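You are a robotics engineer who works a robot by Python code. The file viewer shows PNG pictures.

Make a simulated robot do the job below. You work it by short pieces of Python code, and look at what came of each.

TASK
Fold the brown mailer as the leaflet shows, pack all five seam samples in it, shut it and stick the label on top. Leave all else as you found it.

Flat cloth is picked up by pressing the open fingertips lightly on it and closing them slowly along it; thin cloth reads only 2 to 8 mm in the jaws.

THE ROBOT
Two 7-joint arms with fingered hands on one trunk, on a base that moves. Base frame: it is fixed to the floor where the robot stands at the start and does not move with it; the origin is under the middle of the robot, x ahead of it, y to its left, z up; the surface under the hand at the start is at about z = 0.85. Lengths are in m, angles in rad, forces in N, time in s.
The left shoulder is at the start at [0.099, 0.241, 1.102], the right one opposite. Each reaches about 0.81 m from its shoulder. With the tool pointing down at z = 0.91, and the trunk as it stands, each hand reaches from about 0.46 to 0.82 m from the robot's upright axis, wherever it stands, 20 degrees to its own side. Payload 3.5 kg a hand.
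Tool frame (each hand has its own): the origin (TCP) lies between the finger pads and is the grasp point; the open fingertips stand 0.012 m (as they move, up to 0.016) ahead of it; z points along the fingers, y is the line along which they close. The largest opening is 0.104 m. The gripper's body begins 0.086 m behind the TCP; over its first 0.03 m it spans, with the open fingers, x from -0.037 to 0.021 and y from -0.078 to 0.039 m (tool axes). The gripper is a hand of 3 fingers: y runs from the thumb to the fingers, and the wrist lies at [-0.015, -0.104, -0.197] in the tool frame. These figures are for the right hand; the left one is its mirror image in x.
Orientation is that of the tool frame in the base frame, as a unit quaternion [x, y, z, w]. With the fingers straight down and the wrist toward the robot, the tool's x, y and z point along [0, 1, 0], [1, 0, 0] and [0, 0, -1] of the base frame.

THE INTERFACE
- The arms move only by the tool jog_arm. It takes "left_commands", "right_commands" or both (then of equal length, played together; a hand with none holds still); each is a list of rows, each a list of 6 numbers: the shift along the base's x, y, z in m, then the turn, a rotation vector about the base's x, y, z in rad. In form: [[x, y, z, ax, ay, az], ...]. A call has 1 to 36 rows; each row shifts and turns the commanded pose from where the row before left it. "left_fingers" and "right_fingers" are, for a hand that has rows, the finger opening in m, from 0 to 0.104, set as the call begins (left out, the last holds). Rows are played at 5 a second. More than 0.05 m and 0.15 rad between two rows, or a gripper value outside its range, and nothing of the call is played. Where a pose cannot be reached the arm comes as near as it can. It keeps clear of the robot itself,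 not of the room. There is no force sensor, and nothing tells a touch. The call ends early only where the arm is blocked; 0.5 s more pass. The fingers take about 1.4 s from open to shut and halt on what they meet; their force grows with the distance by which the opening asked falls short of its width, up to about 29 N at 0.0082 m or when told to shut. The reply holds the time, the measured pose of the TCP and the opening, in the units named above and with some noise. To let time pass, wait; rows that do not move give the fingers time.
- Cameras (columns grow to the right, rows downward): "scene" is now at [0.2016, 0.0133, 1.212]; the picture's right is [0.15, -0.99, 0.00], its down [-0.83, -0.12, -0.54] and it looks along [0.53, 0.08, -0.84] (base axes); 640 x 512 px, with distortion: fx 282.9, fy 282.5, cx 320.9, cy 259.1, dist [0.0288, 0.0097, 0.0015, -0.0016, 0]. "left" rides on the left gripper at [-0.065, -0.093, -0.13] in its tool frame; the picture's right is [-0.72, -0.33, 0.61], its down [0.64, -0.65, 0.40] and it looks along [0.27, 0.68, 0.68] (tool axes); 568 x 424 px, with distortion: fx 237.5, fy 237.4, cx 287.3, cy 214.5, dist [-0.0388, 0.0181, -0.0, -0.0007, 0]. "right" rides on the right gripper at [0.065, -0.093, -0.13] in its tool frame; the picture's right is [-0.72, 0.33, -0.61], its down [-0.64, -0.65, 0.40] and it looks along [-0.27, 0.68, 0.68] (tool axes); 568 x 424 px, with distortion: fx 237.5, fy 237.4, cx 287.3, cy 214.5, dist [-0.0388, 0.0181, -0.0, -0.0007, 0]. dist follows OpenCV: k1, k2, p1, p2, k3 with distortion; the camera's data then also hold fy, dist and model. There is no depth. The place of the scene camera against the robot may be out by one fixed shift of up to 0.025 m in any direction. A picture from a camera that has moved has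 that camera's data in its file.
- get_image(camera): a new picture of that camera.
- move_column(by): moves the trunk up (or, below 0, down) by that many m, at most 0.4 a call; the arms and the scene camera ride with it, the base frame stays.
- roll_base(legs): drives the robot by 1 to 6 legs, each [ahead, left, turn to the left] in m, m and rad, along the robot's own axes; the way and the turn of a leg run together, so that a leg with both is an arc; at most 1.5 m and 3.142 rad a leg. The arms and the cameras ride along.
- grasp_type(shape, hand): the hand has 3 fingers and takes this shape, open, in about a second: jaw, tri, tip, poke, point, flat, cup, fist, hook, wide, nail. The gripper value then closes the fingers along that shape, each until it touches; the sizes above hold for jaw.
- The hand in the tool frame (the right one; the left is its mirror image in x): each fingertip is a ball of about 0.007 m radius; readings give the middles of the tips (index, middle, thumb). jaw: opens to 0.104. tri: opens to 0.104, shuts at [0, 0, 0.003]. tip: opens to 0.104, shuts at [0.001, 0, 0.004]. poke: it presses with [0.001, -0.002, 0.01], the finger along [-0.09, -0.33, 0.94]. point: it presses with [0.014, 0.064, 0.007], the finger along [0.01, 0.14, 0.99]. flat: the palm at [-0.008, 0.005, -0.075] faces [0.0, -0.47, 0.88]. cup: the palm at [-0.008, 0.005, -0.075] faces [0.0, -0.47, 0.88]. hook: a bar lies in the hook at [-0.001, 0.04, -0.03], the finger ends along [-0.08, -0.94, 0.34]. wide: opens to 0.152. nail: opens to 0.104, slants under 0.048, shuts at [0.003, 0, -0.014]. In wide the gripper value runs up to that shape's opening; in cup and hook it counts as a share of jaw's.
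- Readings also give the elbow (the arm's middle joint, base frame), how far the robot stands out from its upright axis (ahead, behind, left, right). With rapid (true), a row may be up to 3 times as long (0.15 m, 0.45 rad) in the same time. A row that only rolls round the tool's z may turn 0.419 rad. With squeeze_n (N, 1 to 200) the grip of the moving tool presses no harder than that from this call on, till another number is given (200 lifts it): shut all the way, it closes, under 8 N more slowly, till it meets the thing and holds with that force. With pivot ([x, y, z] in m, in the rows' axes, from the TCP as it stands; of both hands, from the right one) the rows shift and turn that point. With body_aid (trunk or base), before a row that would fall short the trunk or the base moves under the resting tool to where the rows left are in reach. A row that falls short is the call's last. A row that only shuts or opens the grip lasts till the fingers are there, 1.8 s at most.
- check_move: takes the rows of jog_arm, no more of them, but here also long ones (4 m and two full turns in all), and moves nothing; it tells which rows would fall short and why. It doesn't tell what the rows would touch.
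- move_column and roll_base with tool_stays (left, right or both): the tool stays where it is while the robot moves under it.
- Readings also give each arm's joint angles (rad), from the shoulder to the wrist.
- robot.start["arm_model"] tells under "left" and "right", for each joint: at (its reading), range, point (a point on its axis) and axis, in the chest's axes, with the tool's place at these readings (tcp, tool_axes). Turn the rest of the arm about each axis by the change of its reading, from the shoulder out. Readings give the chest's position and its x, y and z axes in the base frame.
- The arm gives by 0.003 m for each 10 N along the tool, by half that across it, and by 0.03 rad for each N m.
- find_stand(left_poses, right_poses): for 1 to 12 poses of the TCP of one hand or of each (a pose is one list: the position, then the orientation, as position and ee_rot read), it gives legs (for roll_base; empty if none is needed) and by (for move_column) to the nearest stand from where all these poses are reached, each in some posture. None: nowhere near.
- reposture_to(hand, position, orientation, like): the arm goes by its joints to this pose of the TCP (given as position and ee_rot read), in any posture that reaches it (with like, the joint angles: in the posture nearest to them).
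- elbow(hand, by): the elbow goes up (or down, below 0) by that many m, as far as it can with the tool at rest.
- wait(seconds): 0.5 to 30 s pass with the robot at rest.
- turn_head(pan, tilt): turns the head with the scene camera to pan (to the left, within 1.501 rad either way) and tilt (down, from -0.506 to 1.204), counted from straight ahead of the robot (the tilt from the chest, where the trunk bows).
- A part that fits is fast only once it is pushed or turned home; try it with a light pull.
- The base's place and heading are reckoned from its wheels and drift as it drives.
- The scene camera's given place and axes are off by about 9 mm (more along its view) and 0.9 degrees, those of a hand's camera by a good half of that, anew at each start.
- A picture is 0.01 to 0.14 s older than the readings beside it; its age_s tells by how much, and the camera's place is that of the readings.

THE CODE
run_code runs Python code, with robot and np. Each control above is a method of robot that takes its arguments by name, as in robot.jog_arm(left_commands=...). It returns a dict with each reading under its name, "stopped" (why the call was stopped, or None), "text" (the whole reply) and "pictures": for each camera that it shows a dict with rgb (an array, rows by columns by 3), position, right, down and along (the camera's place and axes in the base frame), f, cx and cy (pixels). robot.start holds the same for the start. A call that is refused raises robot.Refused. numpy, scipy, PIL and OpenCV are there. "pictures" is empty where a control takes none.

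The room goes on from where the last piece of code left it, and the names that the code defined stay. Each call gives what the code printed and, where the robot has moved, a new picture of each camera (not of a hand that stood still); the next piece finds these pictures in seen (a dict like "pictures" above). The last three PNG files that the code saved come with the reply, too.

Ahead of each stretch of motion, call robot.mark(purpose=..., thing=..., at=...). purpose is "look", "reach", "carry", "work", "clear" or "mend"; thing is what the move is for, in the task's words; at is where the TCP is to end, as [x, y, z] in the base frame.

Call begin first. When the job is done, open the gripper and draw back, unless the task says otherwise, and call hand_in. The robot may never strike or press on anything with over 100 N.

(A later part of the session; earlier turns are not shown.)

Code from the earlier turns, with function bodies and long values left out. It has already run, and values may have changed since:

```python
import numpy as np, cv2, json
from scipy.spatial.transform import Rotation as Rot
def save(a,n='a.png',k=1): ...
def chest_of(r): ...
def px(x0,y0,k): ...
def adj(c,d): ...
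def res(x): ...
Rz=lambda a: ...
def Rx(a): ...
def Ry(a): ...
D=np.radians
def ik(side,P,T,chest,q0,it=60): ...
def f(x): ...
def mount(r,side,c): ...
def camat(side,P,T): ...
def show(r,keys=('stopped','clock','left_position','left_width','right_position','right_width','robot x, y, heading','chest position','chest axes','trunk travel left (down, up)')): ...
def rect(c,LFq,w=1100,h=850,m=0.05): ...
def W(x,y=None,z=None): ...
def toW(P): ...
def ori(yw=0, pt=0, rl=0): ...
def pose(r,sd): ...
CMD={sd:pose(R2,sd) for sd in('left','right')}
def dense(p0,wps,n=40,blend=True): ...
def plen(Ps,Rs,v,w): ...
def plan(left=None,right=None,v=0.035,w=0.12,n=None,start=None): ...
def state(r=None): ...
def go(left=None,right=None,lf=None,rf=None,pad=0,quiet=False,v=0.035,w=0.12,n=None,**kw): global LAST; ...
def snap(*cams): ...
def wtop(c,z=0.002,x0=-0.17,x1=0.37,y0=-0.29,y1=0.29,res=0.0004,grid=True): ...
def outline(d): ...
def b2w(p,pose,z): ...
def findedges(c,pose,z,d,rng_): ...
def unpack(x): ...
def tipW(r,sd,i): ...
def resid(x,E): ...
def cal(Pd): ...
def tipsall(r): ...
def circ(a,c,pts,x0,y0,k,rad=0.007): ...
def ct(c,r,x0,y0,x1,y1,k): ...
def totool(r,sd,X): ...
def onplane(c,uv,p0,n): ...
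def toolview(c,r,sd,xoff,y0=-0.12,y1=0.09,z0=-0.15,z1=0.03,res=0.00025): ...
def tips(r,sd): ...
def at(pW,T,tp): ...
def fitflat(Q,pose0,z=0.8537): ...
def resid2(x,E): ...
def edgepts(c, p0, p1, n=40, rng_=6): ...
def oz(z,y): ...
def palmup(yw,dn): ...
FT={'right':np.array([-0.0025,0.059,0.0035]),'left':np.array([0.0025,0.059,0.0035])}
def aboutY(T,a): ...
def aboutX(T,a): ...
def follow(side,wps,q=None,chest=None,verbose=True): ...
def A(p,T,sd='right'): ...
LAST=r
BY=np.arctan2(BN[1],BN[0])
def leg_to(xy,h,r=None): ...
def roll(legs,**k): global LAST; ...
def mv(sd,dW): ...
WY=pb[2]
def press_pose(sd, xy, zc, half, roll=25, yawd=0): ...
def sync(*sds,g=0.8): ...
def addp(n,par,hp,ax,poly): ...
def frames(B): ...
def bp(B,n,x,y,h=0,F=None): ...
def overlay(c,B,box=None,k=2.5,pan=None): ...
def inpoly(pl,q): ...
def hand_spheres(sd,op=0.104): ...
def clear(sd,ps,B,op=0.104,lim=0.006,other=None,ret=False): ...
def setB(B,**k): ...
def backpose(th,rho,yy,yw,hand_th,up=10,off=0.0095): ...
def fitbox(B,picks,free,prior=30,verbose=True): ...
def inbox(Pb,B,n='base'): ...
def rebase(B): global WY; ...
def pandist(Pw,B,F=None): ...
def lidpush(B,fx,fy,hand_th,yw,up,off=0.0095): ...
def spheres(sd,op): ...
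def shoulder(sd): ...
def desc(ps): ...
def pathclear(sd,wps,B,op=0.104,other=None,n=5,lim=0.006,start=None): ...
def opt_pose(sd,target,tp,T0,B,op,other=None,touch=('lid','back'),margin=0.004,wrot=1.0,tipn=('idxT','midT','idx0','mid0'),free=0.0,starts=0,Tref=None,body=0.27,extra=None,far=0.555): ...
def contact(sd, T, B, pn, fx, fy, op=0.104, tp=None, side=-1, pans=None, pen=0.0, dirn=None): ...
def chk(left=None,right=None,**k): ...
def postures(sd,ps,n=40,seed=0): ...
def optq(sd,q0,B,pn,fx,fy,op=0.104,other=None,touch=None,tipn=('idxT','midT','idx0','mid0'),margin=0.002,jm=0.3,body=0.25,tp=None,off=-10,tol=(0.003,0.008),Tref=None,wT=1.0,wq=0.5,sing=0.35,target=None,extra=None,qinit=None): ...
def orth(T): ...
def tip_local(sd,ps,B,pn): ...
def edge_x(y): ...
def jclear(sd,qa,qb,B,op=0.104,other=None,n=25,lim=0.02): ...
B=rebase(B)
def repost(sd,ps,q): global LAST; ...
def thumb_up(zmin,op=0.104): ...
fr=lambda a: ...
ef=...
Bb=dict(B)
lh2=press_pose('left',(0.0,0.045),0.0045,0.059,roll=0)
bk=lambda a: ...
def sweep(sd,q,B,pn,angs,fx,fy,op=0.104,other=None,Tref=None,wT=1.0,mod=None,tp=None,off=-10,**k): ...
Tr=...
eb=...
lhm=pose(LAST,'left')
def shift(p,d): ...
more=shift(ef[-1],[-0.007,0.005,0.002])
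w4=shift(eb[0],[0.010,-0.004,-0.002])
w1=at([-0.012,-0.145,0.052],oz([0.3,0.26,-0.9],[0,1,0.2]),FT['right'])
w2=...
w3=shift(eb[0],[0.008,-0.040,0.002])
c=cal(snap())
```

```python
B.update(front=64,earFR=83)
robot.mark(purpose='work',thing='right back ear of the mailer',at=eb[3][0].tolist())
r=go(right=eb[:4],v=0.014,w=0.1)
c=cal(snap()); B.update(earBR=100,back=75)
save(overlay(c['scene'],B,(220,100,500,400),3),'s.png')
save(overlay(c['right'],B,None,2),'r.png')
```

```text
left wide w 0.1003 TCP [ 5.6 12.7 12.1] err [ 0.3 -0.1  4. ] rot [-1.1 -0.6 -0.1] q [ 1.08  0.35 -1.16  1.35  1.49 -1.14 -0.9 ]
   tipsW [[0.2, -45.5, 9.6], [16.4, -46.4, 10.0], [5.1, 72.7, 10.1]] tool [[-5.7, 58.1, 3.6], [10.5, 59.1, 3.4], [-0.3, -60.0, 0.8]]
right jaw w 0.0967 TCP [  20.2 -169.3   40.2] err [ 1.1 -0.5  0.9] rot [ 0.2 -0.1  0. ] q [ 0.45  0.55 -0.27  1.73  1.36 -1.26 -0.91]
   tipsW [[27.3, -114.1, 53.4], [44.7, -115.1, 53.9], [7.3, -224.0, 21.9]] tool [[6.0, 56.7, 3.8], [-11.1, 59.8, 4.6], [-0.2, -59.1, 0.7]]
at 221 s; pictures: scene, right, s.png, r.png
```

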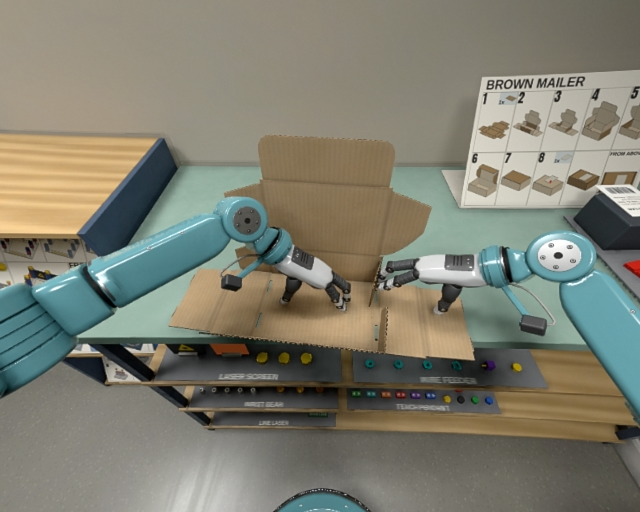

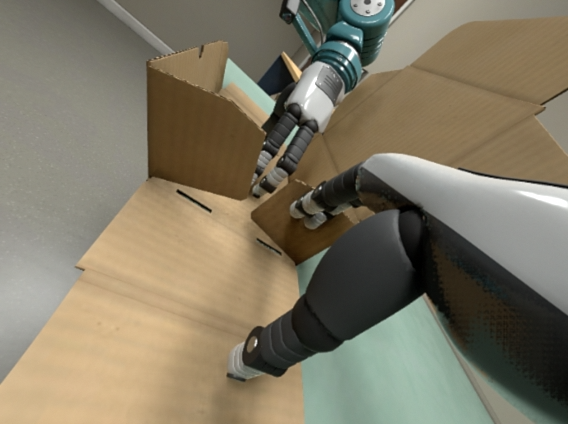

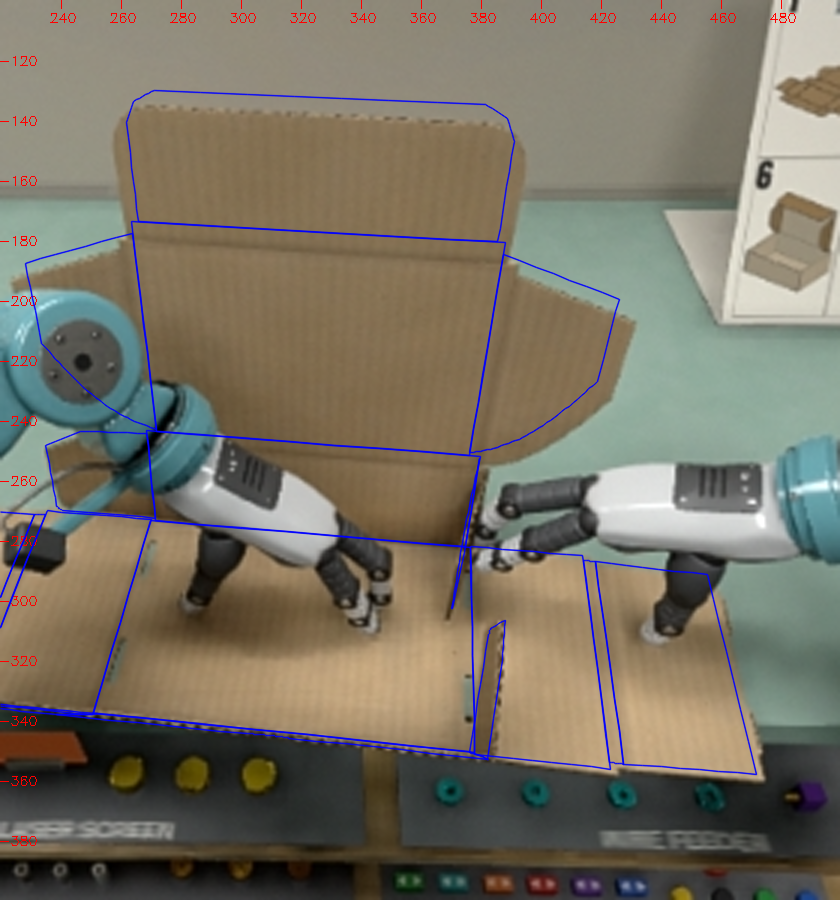

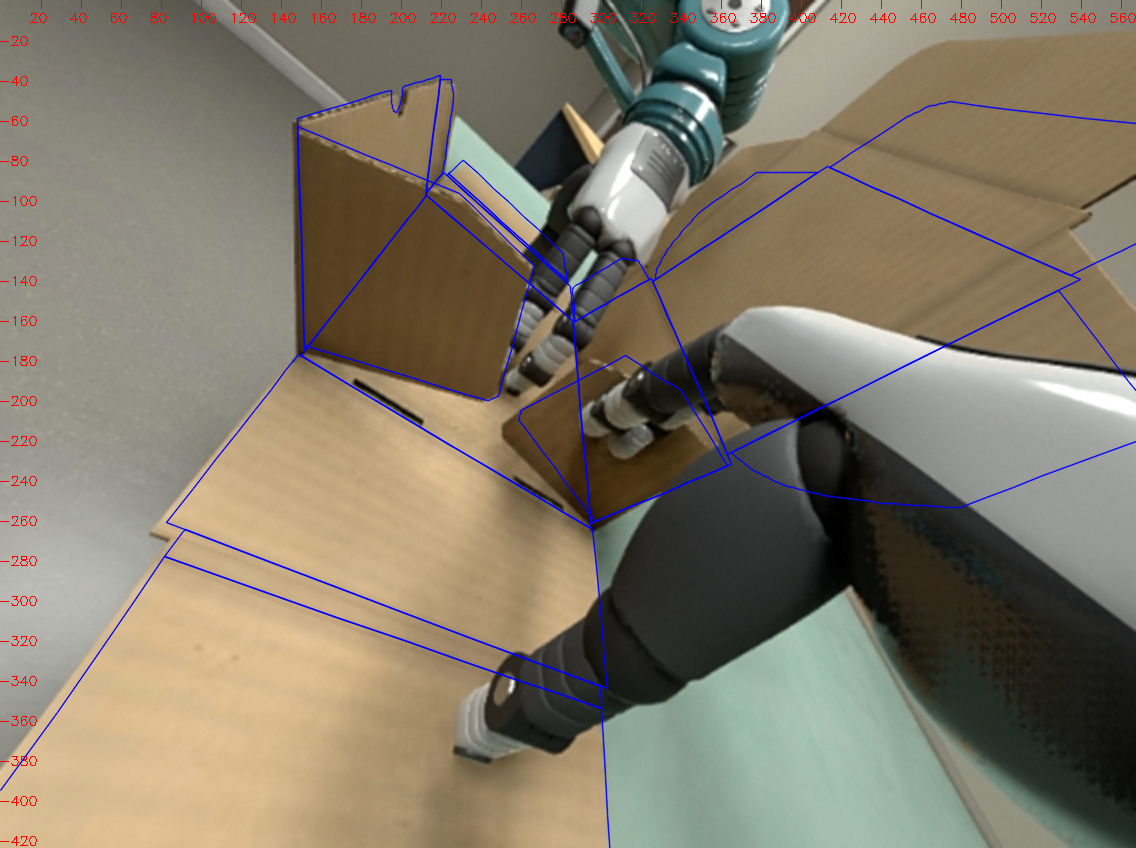

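```python
bk2=lambda a:{'back':np.interp(a,[100,125,152],[80,74,66])}
eb2,qe=sweep('right',np.array(LAST['right_joint angles']),B,'earBR',[125,140,153],[102,98,98],-168,other=(lhm,0.104),Tref=[Tr[4],Tr[5],Tr[5]],wT=2,wq=0.3,mod=bk2,extra=thumb_up(0.02),margin=0.004)
robot.mark(purpose='work',thing='right back ear of the mailer',at=eb2[-1][0].tolist())
r=go(right=eb2,v=0.012,w=0.1)
c=cal(snap()); B.update(earBR=152,back=66)
save(overlay(c['scene'],B,(220,100,500,400),3),'s.png')
save(overlay(c['right'],B,None,2),'r.png')
```

```text
125 0.1 ('P', [12.0, -144.0, 33.0], 'z', [0.28, 0.1, -0.96], 'y', [0.33, 0.93, 0.19]) [ 0.33  0.47 -0.32  1.99  0.87 -1.19 -0.67] [ 102. -168.  -10.] [('earBR', 'midT', -0.0)]
140 0.0 ('P', [15.0, -129.0, 31.0], 'z', [0.38, -0.01, -0.93], 'y', [0.41, 0.9, 0.16]) [ 0.29  0.38 -0.38  2.07  0.55 -1.18 -0.56] [  98. -168.  -10.] [('earBR', 'midT', -0.6)]
153 0.1 ('P', [25.0, -120.0, 30.0], 'z', [0.44, -0.07, -0.9], 'y', [0.43, 0.89, 0.14]) [ 0.29  0.33 -0.43  2.06  0.41 -1.16 -0.55] [  98. -168.  -11.] [('earBR', 'midT', -0.7), ('other', 'idx1', 2.1)]
left wide w 0.1004 TCP [ 5.7 12.7 12.5] err [ 0.4 -0.   4.4] rot [-1.1 -0.6  0. ] q [ 1.08  0.36 -1.16  1.35  1.49 -1.14 -0.9 ]
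   tipsW [[0.4, -45.5, 10.0], [16.6, -46.4, 10.4], [5.1, 72.7, 10.5]] tool [[-5.7, 58.1, 3.6], [10.5, 59.1, 3.4], [-0.3, -60.0, 0.8]]
right jaw w 0.0967 TCP [  23.7 -120.1   30.4] err [-0.8  0.   0.3] rot [ 0.3 -0.  -0. ] q [ 0.32  0.39 -0.48  2.06  0.42 -1.14 -0.48]
   tipsW [[44.7, -66.8, 34.0], [60.0, -72.6, 39.4], [-1.2, -172.9, 21.2]] tool [[5.8, 57.0, 2.6], [-11.1, 59.2, 4.8], [-0.2, -59.1, 0.7]]
at 226 s; pictures: scene, right, s.png, r.png
```

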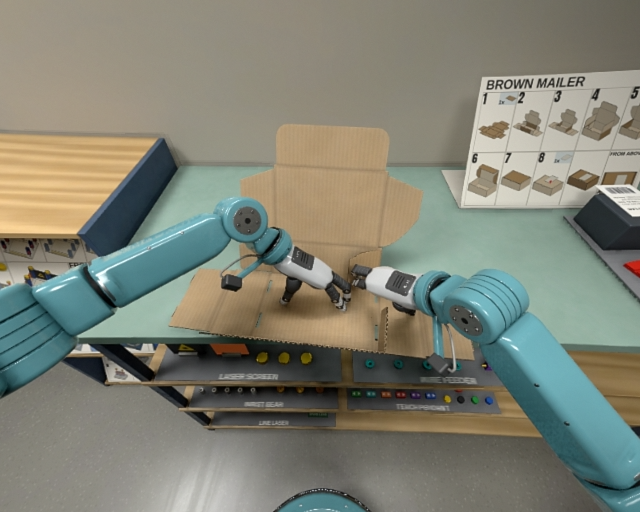

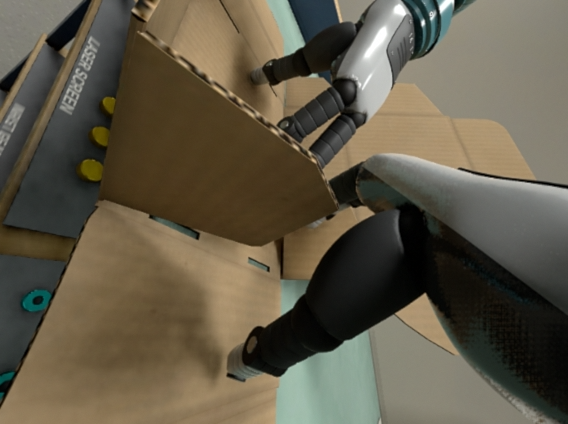

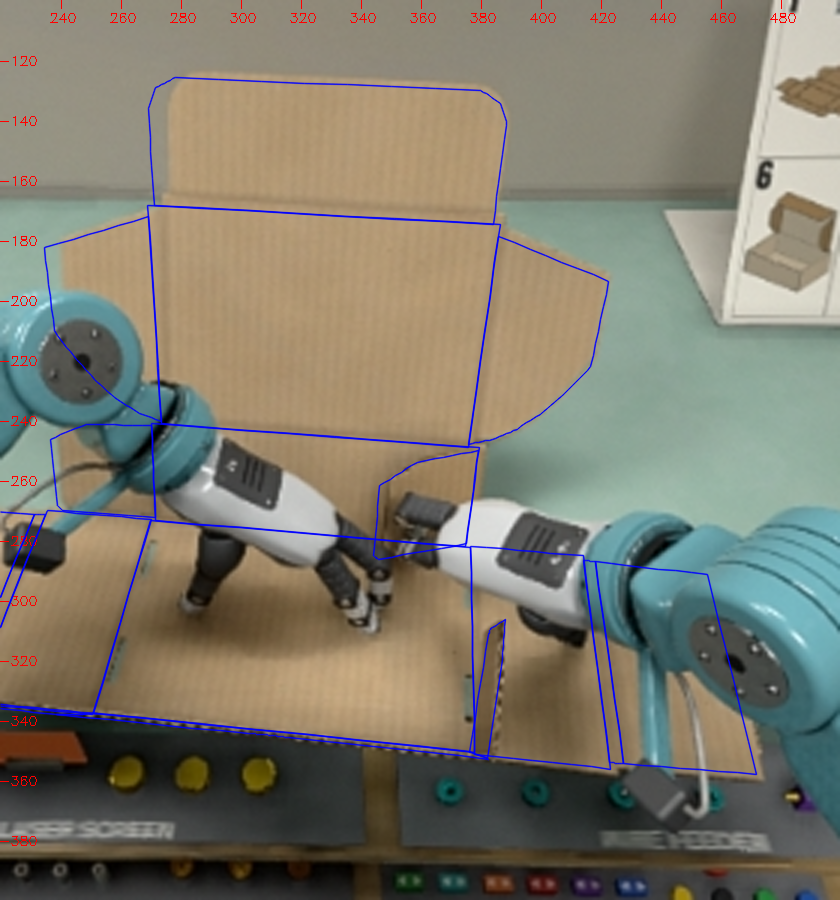

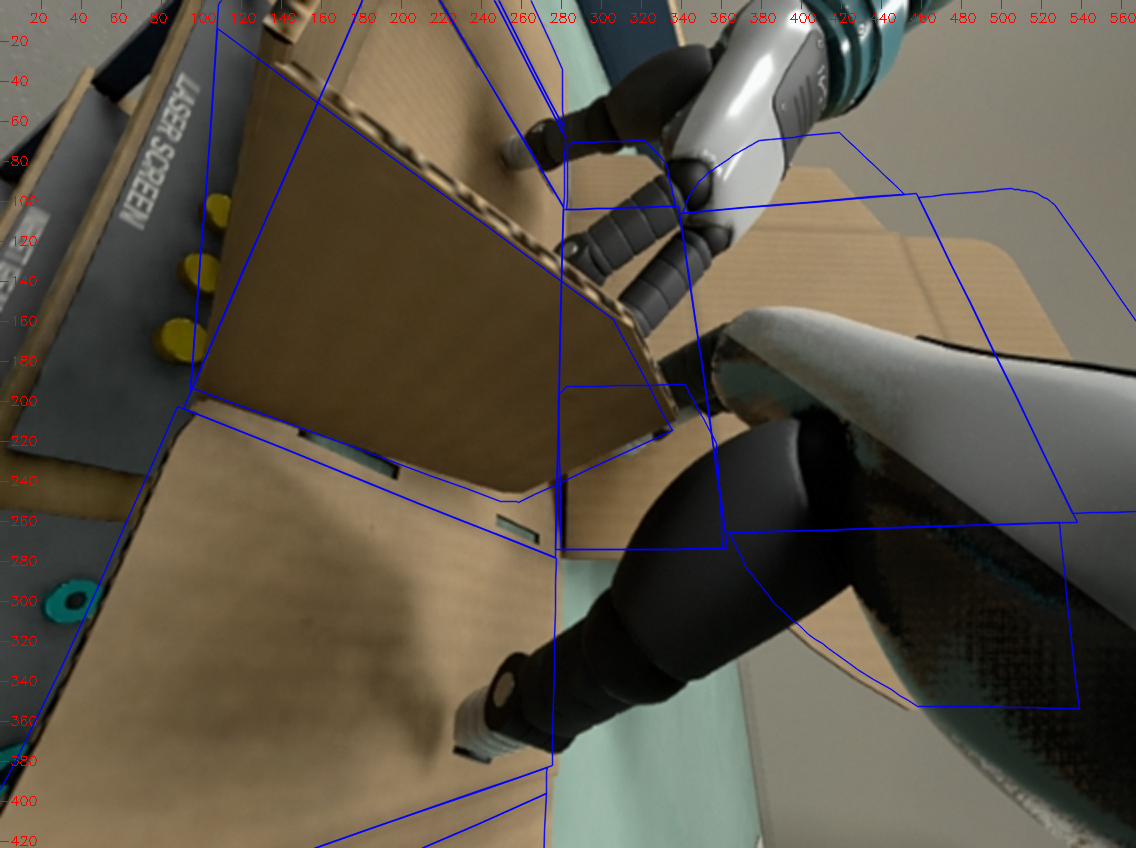

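```python
B.update(earBR=83,back=62,front=64)
dyaw=np.degrees(BY-WY) if abs(BY)<3 else BY-np.degrees(WY); print('dyaw',dyaw, 'edge',edge_x(0))
# target box pose
Bt=dict(B); Bt['yaw']=dyaw; Bt['x']=(edge_x(0)+0.046)*1000; Bt['y']=0; print(Bt['x'])
def inB(ps,Bx):
    R=Rz(D(Bx['yaw'])); return (W(R@toW(ps[0])+np.array([Bx['x'],Bx['y'],0])/1000),R@ps[1])
l0=press_pose('left',(0.001,0.013),0.017,0.059,roll=0)
l1=press_pose('left',(-0.060,0.016),0.0145,0.059,roll=0,yawd=1)
l2=inB(press_pose('left',(-0.0718,0.02),0.0145,0.059,roll=0),Bt)
print(clear('left',l1,B,0.104,0.02),clear('left',l2,Bt,0.104,0.02))
rp=inB(press_pose('right',(-0.003,-0.034),0.0045,0.054,roll=0,yawd=-35),Bt)
print(desc(rp)); Bu=dict(Bt); Bu.update(front=90,back=90); print(clear('right',rp,Bu,0.094,0.025))
print(toW(rp[0]+rp[1]@np.array([0,-0.054,0.003])),toW(rp[0]+rp[1]@np.array([0,0.054,0.003])))
r1=at([0.03,-0.135,0.045],eb[3][1],FT['right']); r2=at([0.02,-0.14,0.115],oz([0.15,0.1,-1],[0.35,0.9,0.1]),FT['right'])
pathclear('right',[r2],B,start=r1,other=(lhm,0.104),lim=0.008)
rh=shift(rp,[0.0,-0.10,0.115])
pathclear('right',[rh],B,start=r2,other=(lhm,0.104),lim=0.02); print(clear('right',rh,Bt,0.104,0.03,other=(l2,0.104)))
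follow('right',[eb2[1],eb2[0],r1,r2,rh,rp]); follow('left',[l0,l1,l2]);
```

```text
dyaw 5.5393266282548925 edge -0.06474077371188472
-18.74077371188472
[('base', 'midT', 5.5), ('front', 'thT', 12.0), ('bench', 'midT', 7.7)] [('base', 'midT', 5.5), ('front', 'thT', 2.3), ('bench', 'midT', 10.2)]
('P', [-16.0, -36.0, 8.0], 'z', [0.0, 0.0, -1.0], 'y', [0.54, 0.84, 0.0])
[('base', 'idxT', -4.5), ('back', 'mid2', 21.9), ('bench', 'idxT', -2.3)]
[-0.045  -0.0812  0.005 ] [0.0134 0.0096 0.0052]
0.0 [('earBR', 'idxT', 2.5), ('innerR', 'thT', 1.9), ('bench', 'thT', 4.1)]
0.2 [('earBR', 'idxT', 3.2)]
[]
[ 0.32  0.44 -0.44  2.06  0.56 -1.15 -0.49] 0.0 elbow [-0.29 -0.39  0.11] wrist [-0.09 -0.23  0.2 ]
[ 0.35  0.52 -0.38  1.99  0.89 -1.14 -0.63] 0.0002 elbow [-0.28 -0.42  0.12] wrist [-0.06 -0.27  0.21]
[ 0.41  0.61 -0.27  1.72  1.42 -1.23 -0.96] 0.0 elbow [-0.27 -0.44  0.14] wrist [-0.01 -0.35  0.19]
[ 0.48  0.71 -0.28  2.09  1.18 -1.35 -0.47] 0.0 elbow [-0.26 -0.46  0.16] wrist [-0.06 -0.32  0.29]
[ 0.68  0.53 -0.48  2.12  0.94 -1.59 -0.02] 0.0 elbow [-0.21 -0.41  0.16] wrist [-0.06 -0.23  0.32]
[ 0.59  0.3  -0.73  1.84  0.6  -1.32 -0.05] 0.0 elbow [-0.23 -0.34  0.12] wrist [-0.06 -0.13  0.21]
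[ 1.09  0.37 -1.17  1.4   1.45 -1.14 -0.81] 0.0 elbow [-0.2   0.3   0.22] wrist [0.01 0.12 0.22]
[ 1.01  0.51 -1.2   1.71  1.35 -1.1  -0.6 ] 0.0002 elbow [-0.23  0.34  0.21] wrist [-0.05  0.12  0.22]
[ 0.96  0.57 -1.21  1.89  1.22 -1.07 -0.39] 0.0001 elbow [-0.24  0.35  0.2 ] wrist [-0.09  0.12  0.22]
at 226 s; pictures: none, as the robot has not moved
```

```python
r1=at([0.03,-0.135,0.055],eb[3][1],FT['right'])
l2=inB(press_pose('left',(-0.074,0.02),0.0145,0.059,roll=0),Bt)
robot.mark(purpose='clear',thing='right back ear of the mailer',at=r2[0].tolist())
go(right=[eb2[1],eb2[0],r1,r2],v=0.022,quiet=True)
robot.mark(purpose='work',thing='mailer, squared to the bench edge',at=l2[0].tolist())
go(left=[l0,l1],right=[rh],rf=0.094,v=0.022,quiet=True)
r=go(left=[l2],v=0.008)
c=cal(snap()); B=dict(Bt)
save(overlay(c['scene'],B,(120,100,520,420),3),'s.png')
save(overlay(c['right'],B,None,2),'r.png')
save(overlay(c['left'],B,None,2),'l.png')
```

```text
left wide w 0.1006 TCP [-90.   14.2  18.4] err [1.3 1.  0.3] rot [-0.2 -0.3 -0.3] q [ 0.97  0.58 -1.23  1.9   1.22 -1.06 -0.39]
   tipsW [[-87.3, -44.1, 15.1], [-71.1, -42.8, 15.4], [-98.1, 72.9, 17.6]] tool [[-5.7, 58.1, 3.6], [10.5, 59.1, 3.4], [0.4, -59.2, 0.5]]
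right jaw w 0.096 TCP [ -15.  -137.8  123.6] err [ 0.8 -2.   0.5] rot [-0.2 -0.3  0. ] q [ 0.69  0.55 -0.5   2.12  0.95 -1.57 -0.01]
   tipsW [[9.1, -89.6, 120.2], [23.7, -97.8, 119.6], [-45.4, -183.6, 120.6]] tool [[5.7, 53.6, 3.4], [-10.9, 54.6, 4.1], [0.8, -54.9, 2.9]]
at 233 s; pictures: scene, right, left, s.png, r.png, l.png
```

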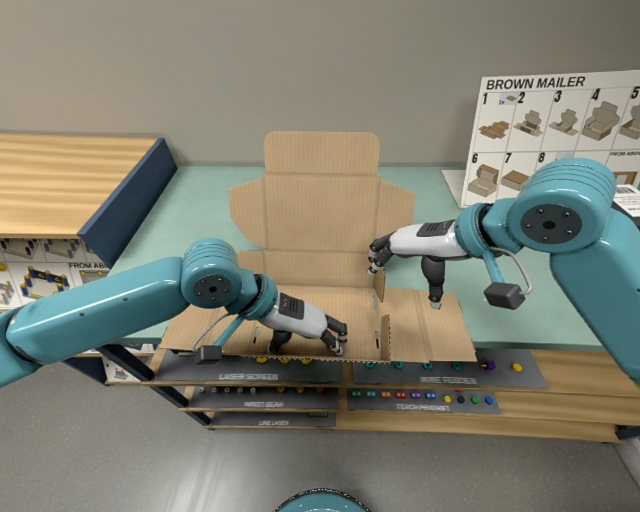

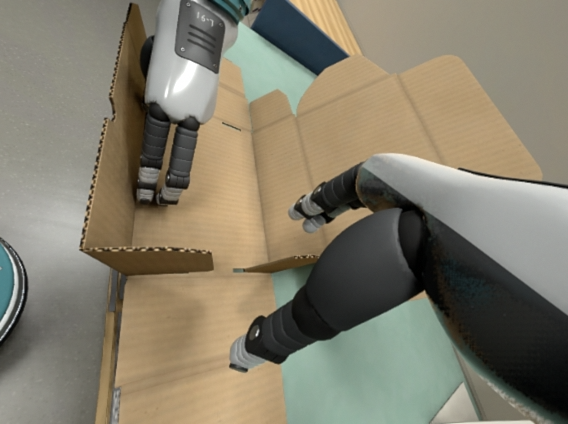

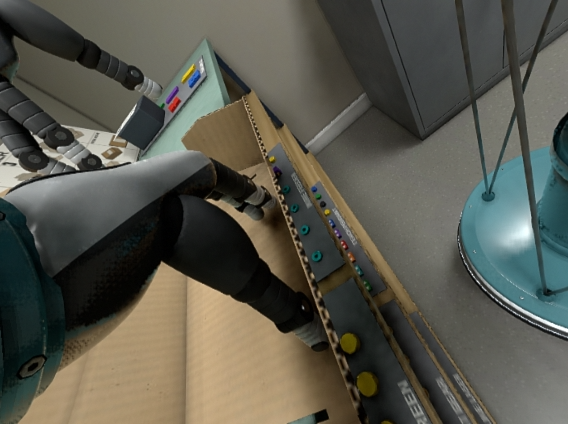

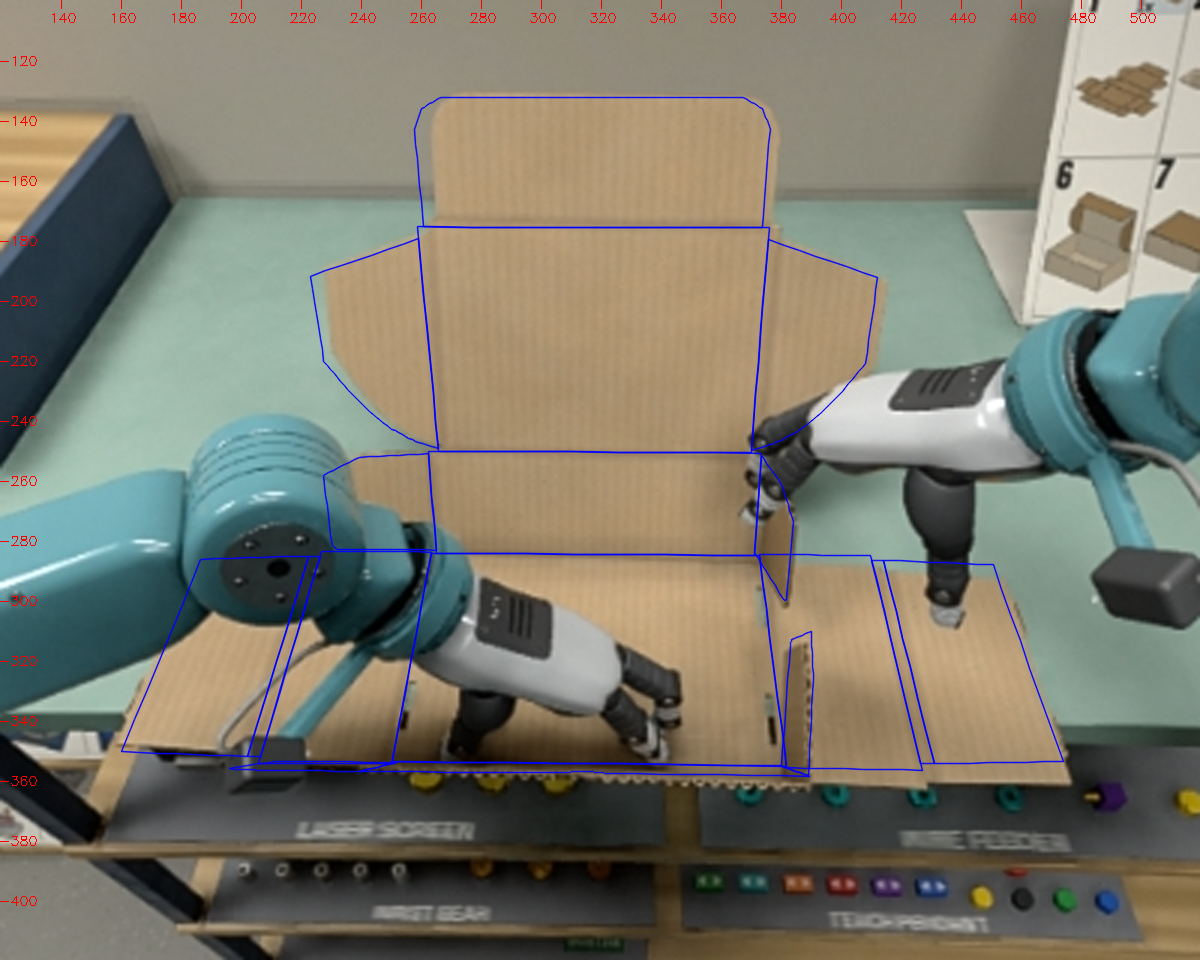

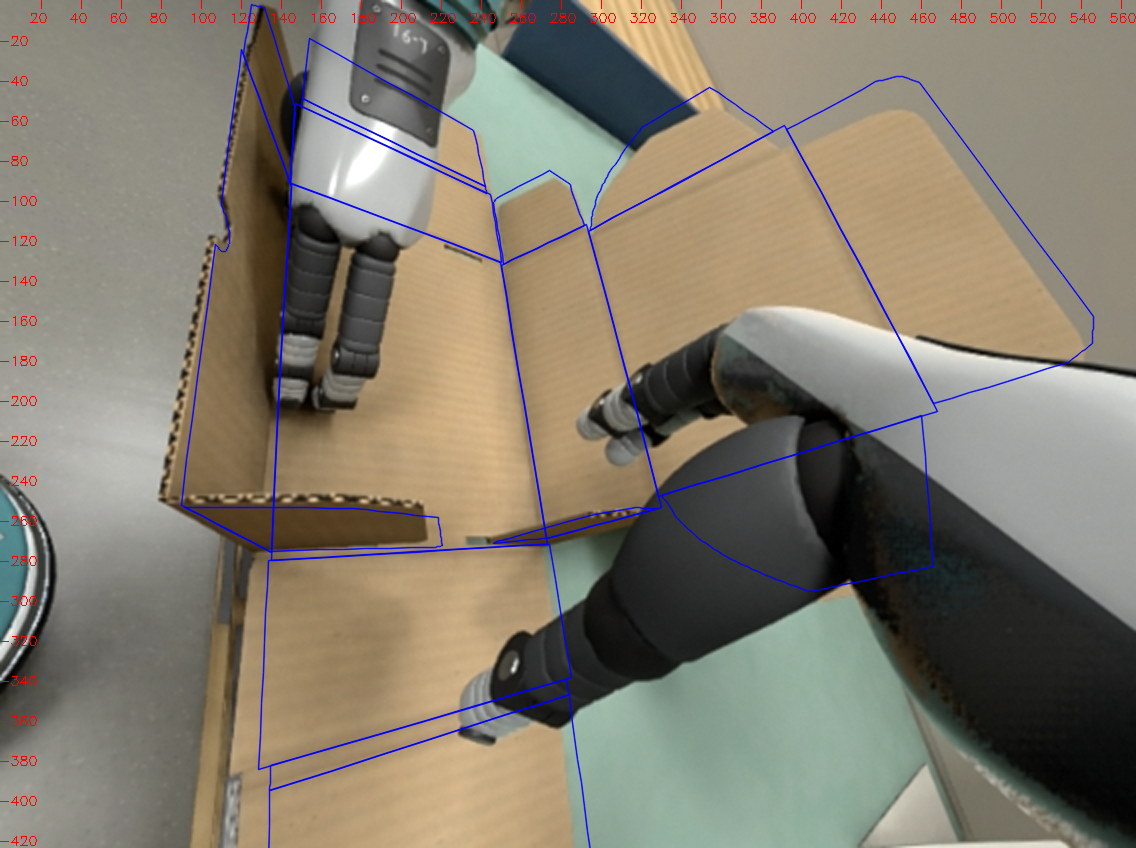

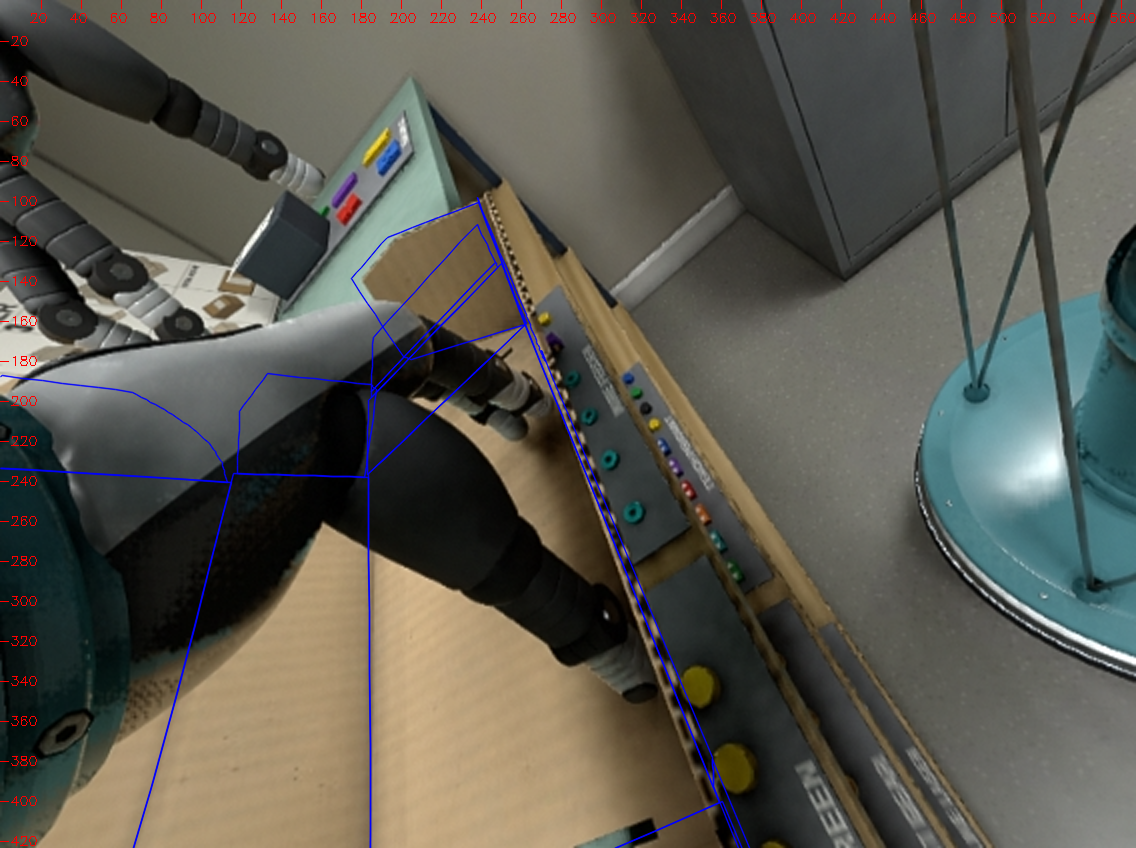

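```python
s=px(120,100,3); l=px(0,0,2); cs,cr,cl=c['scene'],c['right'],c['left']
picks=[(cs,'wingL',271,174.7,s(324,275)),(cs,'wingR',271,-174.7,s(887,280)),(cs,'innerL',-70,278,s(117,745)),(cs,'innerR',70,-278,s(996,573)),(cs,'innerR',-70,-278,s(1070,783)),(cs,'base',-40,-110,s(771,718)),(cs,'base',-40,110,s(408,705)),(cs,'base',40,-110,s(762,604)),
 (cr,'front',-153,-113,l(162,499)),(cr,'base',40,110,l(463,253)),(cr,'earFR',-135,-186.5,l(421,506)),(cr,'wingL',271,174.7,l(706,109)),(cr,'front',-153,-10.7,l(208,240))]
B=fitbox(B,picks,['x','y','yaw','front','back','earFR'])
B=rebase(B); print([round(edge_x(y),3) for y in(-.27,-.2,0,.2,.27)], toW(shoulder('left')),toW(shoulder('right')))
```

```text
{'x': -22.5, 'y': -0.8, 'yaw': 4.3, 'front': 65.1, 'back': 58.0, 'earFR': 86.2} res [[0.3, -0.6], [-2.0, 0.7], [1.4, 0.9], [1.5, 1.3], [-0.9, -1.5], [-0.6, 0.0], [1.5, 0.7], [-1.2, 0.8], [-0.8, -0.5], [-1.4, 0.6], [2.0, 0.1], [4.1, -1.2], [-0.3, -1.4]]
[np.float64(-0.036), np.float64(-0.038), np.float64(-0.042), np.float64(-0.046), np.float64(-0.048)] [-0.3969  0.2245  0.3726] [-0.384  -0.2563  0.3726]
at 233 s; pictures: none, as the robot has not moved
```

```python
def ozm(z,y): return oz(np.array(z)*[1,-1,1],np.array(y)*[1,-1,1])
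rp=press_pose('right',(0.0,-0.034),0.0045,0.054,roll=0,yawd=-35); oth=(rp,0.094)
TrL=[ozm([0.75,0.1,-0.65],[0,1,0.1]),ozm([0.65,0.15,-0.75],[0.1,1,0]),ozm([0.55,0.15,-0.8],[0.1,1,0]),ozm([0.4,0.15,-0.9],[0.1,1,0]),ozm([0.2,0.15,-0.95],[0.0,1,0]),ozm([0.05,0.1,-1],[-0.2,1,0]),ozm([0.0,0.1,-1],[-0.3,1,0])]
fr=lambda a:{'front':np.interp(a,[0,35,70,100,125,150],[68,85,88,85,78,70])}
ql=np.array(LAST['left_joint angles'])
fl,qe=sweep('left',np.array([-0.3,0.5,0.0,2.25,1.3,-0.7,-1.7]),B,'earFL',[0,35,70,100,125,140,153],[-108,-108,-106,-102,-98,-97,-97],168,other=oth,Tref=TrL,wT=2.5,wq=0.3,mod=fr,extra=thumb_up(0.02),margin=0.003)
a1=press_pose('left',(-0.066,0.03),0.10,0.059,roll=10)
a2=at([-0.10,0.14,0.115],ozm([0.55,0.15,-0.8],[0.0,1,0.0]),FT['left'])
a3=shift(fl[0],[-0.022,0.004,0.03]); a4=shift(fl[0],[-0.012,0,0.002])
pathclear('left',[a1,a2,a3,a4],B,lim=0.008); follow('left',[a1,a2,a3,a4]+fl);
```

```text
0 1.3 ('P', [-104.0, 227.0, 23.0], 'z', [0.92, -0.03, -0.39], 'y', [-0.01, -1.0, 0.04]) [-0.6   0.47  0.16  2.22  1.61 -0.61 -2.54] [-108.  168.  -14.] [('earFL', 'midT', -1.3)]
35 0.5 ('P', [-65.0, 223.0, 29.0], 'z', [0.79, -0.04, -0.61], 'y', [0.05, -0.99, 0.13]) [-0.37  0.6   0.09  2.22  1.28 -0.72 -1.83] [-108.  168.  -12.] [('earFL', 'midT', -0.9)]
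70 0.1 ('P', [-29.0, 201.0, 28.0], 'z', [0.65, -0.13, -0.75], 'y', [-0.07, -0.99, 0.12]) [-0.01  0.66 -0.08  2.08  1.3  -1.   -1.63] [-106.  168.  -11.] [('earFL', 'midT', -0.3)]
100 0.4 ('P', [-13.0, 173.0, 29.0], 'z', [0.39, -0.2, -0.9], 'y', [-0.22, -0.97, 0.12]) [ 0.38  0.64 -0.31  1.85  1.4  -1.32 -1.51] [-102.  168.  -12.] [('earFL', 'idx1', 2.5)]
125 0.8 ('P', [-15.0, 149.0, 30.0], 'z', [0.03, -0.15, -0.99], 'y', [-0.28, -0.95, 0.14]) [ 0.72  0.57 -0.58  1.56  1.53 -1.56 -1.34] [-98. 168. -12.] [('earFL', 'idxT', 0.8)]
140 0.4 ('P', [-21.0, 135.0, 30.0], 'z', [-0.1, -0.12, -0.99], 'y', [-0.35, -0.93, 0.14]) [ 0.84  0.52 -0.73  1.43  1.61 -1.62 -1.33] [-97. 168. -12.] [('earFL', 'idxT', -0.7)]
153 0.5 ('P', [-22.0, 122.0, 32.0], 'z', [-0.11, -0.05, -0.99], 'y', [-0.5, -0.86, 0.1]) [ 0.93  0.44 -0.8   1.35  1.59 -1.72 -1.4 ] [-97. 168. -12.] [('earFL', 'idxT', -0.9)]
0.0 [('base', 'midT', 5.5), ('front', 'thT', 2.0)]
2.6 [('earFL', 'idxT', 4.9)]
2.8 [('earFL', 'midT', 4.7)]
3.0 [('earFL', 'midT', 6.5)]
3.2 [('earFL', 'midT', 4.8)]
3.4 [('earFL', 'midT', 5.2)]
3.6 [('earFL', 'midT', 5.7)]
3.8 [('earFL', 'midT', 6.3)]
4.0 [('earFL', 'midT', 6.8)]
[ 1.08  0.65 -1.16  2.14  1.17 -1.16 -0.26] 0.0002 elbow [-0.18  0.39  0.24] wrist [-0.09  0.14  0.3 ]
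[ 0.76  1.53 -1.1   2.42  1.55 -0.37 -1.19] 0.0001 elbow [-0.37  0.53  0.35] wrist [-0.19  0.33  0.27]
[ 0.91  1.52 -1.98  2.35 -1.62 -0.6   1.1 ] 0.0002 elbow [-0.38  0.52  0.33] wrist [-0.3   0.34  0.14]
[ 0.89  1.41 -1.99  2.25 -1.62 -0.64  1.11] 0.0 elbow [-0.36  0.52  0.31] wrist [-0.29  0.34  0.11]
[ 0.91  1.39 -1.97  2.22 -1.6  -0.62  1.13] 0.0 elbow [-0.36  0.52  0.31] wrist [-0.28  0.34  0.11]
[ 1.07  1.39 -1.87  2.22 -1.23 -0.32  1.18] 0.0 elbow [-0.34  0.52  0.32] wrist [-0.22  0.34  0.15]
[ 1.45  1.24 -2.06  2.08 -0.84  0.01  1.06] 0.0001 elbow [-0.29  0.51  0.33] wrist [-0.14  0.33  0.17]
[ 1.66  1.01 -2.14  1.85 -0.71  0.4   1.22] 0.0 elbow [-0.22  0.47  0.35] wrist [-0.05  0.31  0.2 ]
[ 1.7   0.75 -2.15  1.56 -0.56  0.8   1.39] 0.0 elbow [-0.16  0.42  0.36] wrist [0.02 0.27 0.21]
[ 1.68  0.63 -2.14  1.43 -0.52  0.96  1.41] 0.0001 elbow [-0.14  0.39  0.36] wrist [0.05 0.25 0.21]
[ 1.69  0.51 -2.15  1.35 -0.55  1.07  1.37] 0.0 elbow [-0.13  0.36  0.36] wrist [0.07 0.21 0.22]
at 233 s; pictures: none, as the robot has not moved
```

```python
TrL=[ozm([0.55,0.0,-0.83],[0,1,0.0]),ozm([0.45,0.05,-0.88],[0.0,1,0]),ozm([0.4,0.1,-0.9],[0.0,1,0]),ozm([0.3,0.15,-0.95],[0.0,1,0]),ozm([0.15,0.15,-0.95],[-0.1,1,0]),ozm([0.0,0.1,-1],[-0.25,1,0]),ozm([-0.05,0.1,-1],[-0.35,1,0])]
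fl,qe=sweep('left',np.array([0.2,0.7,-0.5,2.25,1.2,-0.7,-1.0]),B,'earFL',[0,35,70,100,125,140,153],[-108,-108,-106,-102,-98,-97,-97],168,other=oth,Tref=TrL,wT=8,wq=0.3,mod=fr,extra=thumb_up(0.02),margin=0.001,off=-11,tol=(0.003,0.008))
a1=press_pose('left',(-0.066,0.035),0.10,0.059,roll=0)
a2=at([-0.10,0.11,0.11],ozm([0.3,0.0,-0.95],[0.0,1,0.0]),FT['left'])
a3=shift(fl[0],[-0.028,0.0,0.04]); a4=shift(fl[0],[-0.012,0,0.002])
pathclear('left',[a1,a2,a3,a4],B,lim=0.008); follow('left',[a1,a2,a3,a4]+fl);
r=chk(left=[a1,a2,a3,a4]+fl[:3],v=0.025,w=0.12)
```

```text
0 1.7 ('P', [-107.0, 227.0, 27.0], 'z', [0.6, -0.0, -0.8], 'y', [-0.0, -1.0, -0.0]) [-0.27  1.25 -0.23  2.35  1.07 -0.51 -1.11] [-108.  168.  -16.] [('earFL', 'midT', -1.3)]
35 0.7 ('P', [-63.0, 225.0, 34.0], 'z', [0.47, -0.05, -0.88], 'y', [0.0, -1.0, 0.06]) [ 0.1   1.09 -0.34  2.17  1.38 -0.81 -1.23] [-108.  168.  -14.] [('earFL', 'midT', -1.2)]
70 0.0 ('P', [-31.0, 202.0, 30.0], 'z', [0.41, -0.11, -0.91], 'y', [-0.04, -0.99, 0.1]) [ 0.32  0.93 -0.45  2.    1.44 -0.98 -1.29] [-106.  168.  -11.] [('earFL', 'midT', -0.3)]
100 0.1 ('P', [-22.0, 174.0, 29.0], 'z', [0.29, -0.13, -0.95], 'y', [-0.06, -0.99, 0.12]) [ 0.48  0.82 -0.54  1.9   1.45 -1.13 -1.22] [-102.  168.  -12.] [('earFL', 'idx1', 0.6)]
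125 0.3 ('P', [-23.0, 150.0, 30.0], 'z', [0.13, -0.16, -0.98], 'y', [-0.15, -0.98, 0.14]) [ 0.63  0.71 -0.62  1.75  1.53 -1.32 -1.22] [-98. 168. -13.] [('earFL', 'idxT', -0.1)]
140 0.2 ('P', [-26.0, 137.0, 33.0], 'z', [-0.01, -0.1, -1.0], 'y', [-0.26, -0.96, 0.1]) [ 0.77  0.61 -0.71  1.62  1.55 -1.5  -1.21] [-97. 168. -13.] [('earFL', 'idxT', -0.9)]
153 0.4 ('P', [-30.0, 126.0, 32.0], 'z', [-0.06, -0.09, -0.99], 'y', [-0.35, -0.93, 0.11]) [ 0.82  0.55 -0.75  1.54  1.58 -1.57 -1.27] [-97. 168. -13.] [('earFL', 'idxT', -1.0)]
0.0 [('base', 'midT', 5.5), ('front', 'thT', 2.0)]
3.2 [('earFL', 'midT', 6.9)]
3.4 [('earFL', 'midT', 6.2)]
3.6 [('earFL', 'midT', 6.4)]
3.8 [('earFL', 'midT', 6.7)]
4.0 [('earFL', 'midT', 7.0)]
[ 1.11  0.62 -1.13  2.01  1.38 -1.21 -0.33] 0.0002 elbow [-0.18  0.39  0.24] wrist [-0.05  0.14  0.3 ]
[ 0.92  1.24 -1.02  2.41  1.38 -0.92 -0.64] 0.0 elbow [-0.31  0.5   0.3 ] wrist [-0.15  0.27  0.31]
[ 0.6   1.62 -1.21  2.51  0.67 -0.28 -0.53] 0.0012 elbow [-0.39  0.53  0.37] wrist [-0.24  0.33  0.23]
[ 0.58  1.5  -1.24  2.38  0.63 -0.26 -0.55] 0.0001 elbow [-0.37  0.52  0.33] wrist [-0.22  0.33  0.2 ]
[ 0.62  1.47 -1.25  2.35  0.73 -0.28 -0.64] 0.0001 elbow [-0.37  0.52  0.33] wrist [-0.21  0.33  0.19]
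[ 0.85  1.35 -1.28  2.17  1.48 -0.44 -1.15] 0.0 elbow [-0.34  0.51  0.31] wrist [-0.14  0.34  0.21]
[ 0.91  1.19 -1.25  2.    1.67 -0.57 -1.28] 0.0002 elbow [-0.3   0.5   0.28] wrist [-0.09  0.33  0.2 ]
[ 0.98  1.06 -1.25  1.9   1.72 -0.72 -1.23] 0.0001 elbow [-0.27  0.48  0.27] wrist [-0.06  0.3   0.21]
[ 1.05  0.92 -1.26  1.75  1.85 -0.94 -1.27] 0.0002 elbow [-0.23  0.45  0.26] wrist [-0.02  0.28  0.21]
[ 1.14  0.79 -1.3   1.62  1.89 -1.15 -1.27] 0.0001 elbow [-0.2   0.42  0.26] wrist [0.02 0.25 0.22]
[ 1.16  0.72 -1.31  1.54  1.93 -1.24 -1.33] 0.0 elbow [-0.19  0.41  0.26] wrist [0.03 0.24 0.22]
every row is in reach
at 233 s; pictures: scene
```

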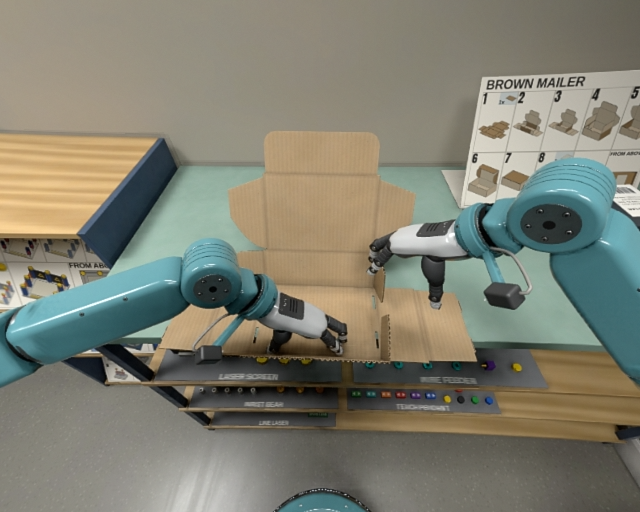

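```python
def both_clear(left,right,B,lop=0.104,rop=0.104,lim=0.008,lim2=0.02,**k):
    o=plan(left,right,**k); N=len(next(iter(o.values()))[0])
    for i in range(N+1):
        ps={sd:((o[sd][1][i],o[sd][2][i]) if sd in o else CMD[sd]) for sd in('left','right')}; out=[]
        for sd,op,od,oo in(('left',lop,'right',rop),('right',rop,'left',lop)):
            if sd in o: out+=[(sd[0],)+e for e in clear(sd,ps[sd],B,op,lim2,other=(ps[od],oo)) if e[0]=='other' or e[2]<lim*1000]
        if out: print(i,out)
    print('rows',N)
a2=at([-0.088,0.14,0.105],ozm([0.3,0.0,-0.95],[0.0,1,0.0]),FT['left'])
a3=shift(fl[0],[-0.016,0.032,0.025])
rq=[shift(rp,[0,-0.03,0.11]),shift(rp,[0,0,0.06]),shift(rp,[0,0,0.012])]
both_clear([a1,a2,a3,a4],rq,B,rop=0.094,v=0.025); follow('left',[a1,a2,a3,a4]);
r=chk(left=[a1,a2,a3,a4],right=rq,v=0.025,w=0.12)
```

```text
0 [('l', 'base', 'midT', 5.5), ('l', 'front', 'thT', 2.0)]
1 [('l', 'front', 'thT', 7.6)]
13 [('l', 'earFL', 'idxT', 4.1)]
14 [('l', 'earFL', 'midT', 4.1)]
15 [('l', 'earFL', 'midT', 6.6)]
16 [('l', 'earFL', 'midT', 5.2)]
17 [('l', 'earFL', 'midT', 7.0), ('r', 'base', 'idxT', 7.5)]
rows 17
[ 1.11  0.62 -1.13  2.01  1.38 -1.21 -0.33] 0.0002 elbow [-0.18  0.39  0.24] wrist [-0.05  0.14  0.3 ]
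[ 0.89  1.31 -0.99  2.33  1.51 -0.88 -0.81] 0.0 elbow [-0.32  0.51  0.31] wrist [-0.14  0.3   0.3 ]
[ 0.59  1.65 -1.21  2.39  1.13 -0.17 -1.  ] 0.0002 elbow [-0.39  0.53  0.37] wrist [-0.23  0.36  0.22]
[ 0.6   1.5  -1.26  2.38  0.63 -0.26 -0.55] 0.0002 elbow [-0.37  0.52  0.33] wrist [-0.22  0.33  0.2 ]
every row is in reach
at 233 s; pictures: scene
```

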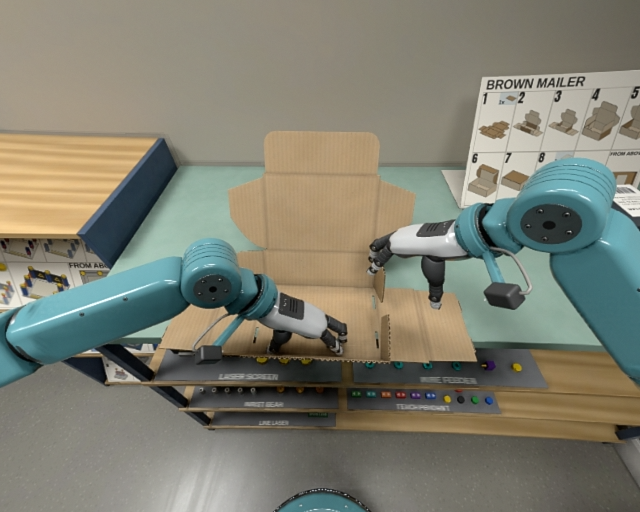

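```python
a2=at([-0.088,0.16,0.108],ozm([0.3,0.0,-0.95],[0.0,1,0.0]),FT['left'])
a3=shift(fl[0],[-0.020,0.036,0.032]); a4=shift(fl[0],[-0.015,0,0.0])
both_clear([a1,a2,a3,a4],rq,B,rop=0.094,v=0.025)
robot.mark(purpose='reach',thing='left front ear of the mailer (right hand holds its floor)',at=a4[0].tolist())
go(left=[a1,a2,a3,a4],right=rq,v=0.025,quiet=True)
r=go(right=[rp],v=0.004)
c=cal(snap())
save(overlay(c['scene'],B,(120,100,520,420),3),'s.png')
save(overlay(c['left'],B,None,2),'l.png')
```

```text
0 [('l', 'base', 'midT', 5.5), ('l', 'front', 'thT', 2.0)]
1 [('l', 'front', 'thT', 7.9)]
17 [('r', 'base', 'idxT', 7.5)]
rows 17
left wide w 0.1048 TCP [-120.4  227.2   28.1] err [1.2 0.2 0.7] rot [ 0.2 -0.  -0.2] q [ 0.57  1.5  -1.24  2.38  0.64 -0.26 -0.57]
   tipsW [[-123.3, 169.2, 21.5], [-110.5, 168.0, 31.3], [-118.9, 287.0, 27.0]] tool [[-5.7, 58.1, 3.6], [10.5, 59.1, 3.4], [0.0, -59.8, 1.8]]
right jaw w 0.0954 TCP [  3.6 -35.5  11.6] err [1.2 0.5 3.5] rot [ 0.3 -0.5 -0.3] q [ 0.6   0.32 -0.76  1.86  0.59 -1.3   0.01]
   tipsW [[32.6, 10.0, 8.8], [45.1, -0.5, 7.2], [-31.2, -77.9, 8.0]] tool [[5.7, 53.6, 3.4], [-10.6, 53.1, 5.1], [0.8, -54.9, 2.9]]
at 239 s; pictures: scene, right, left, s.png, l.png
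```

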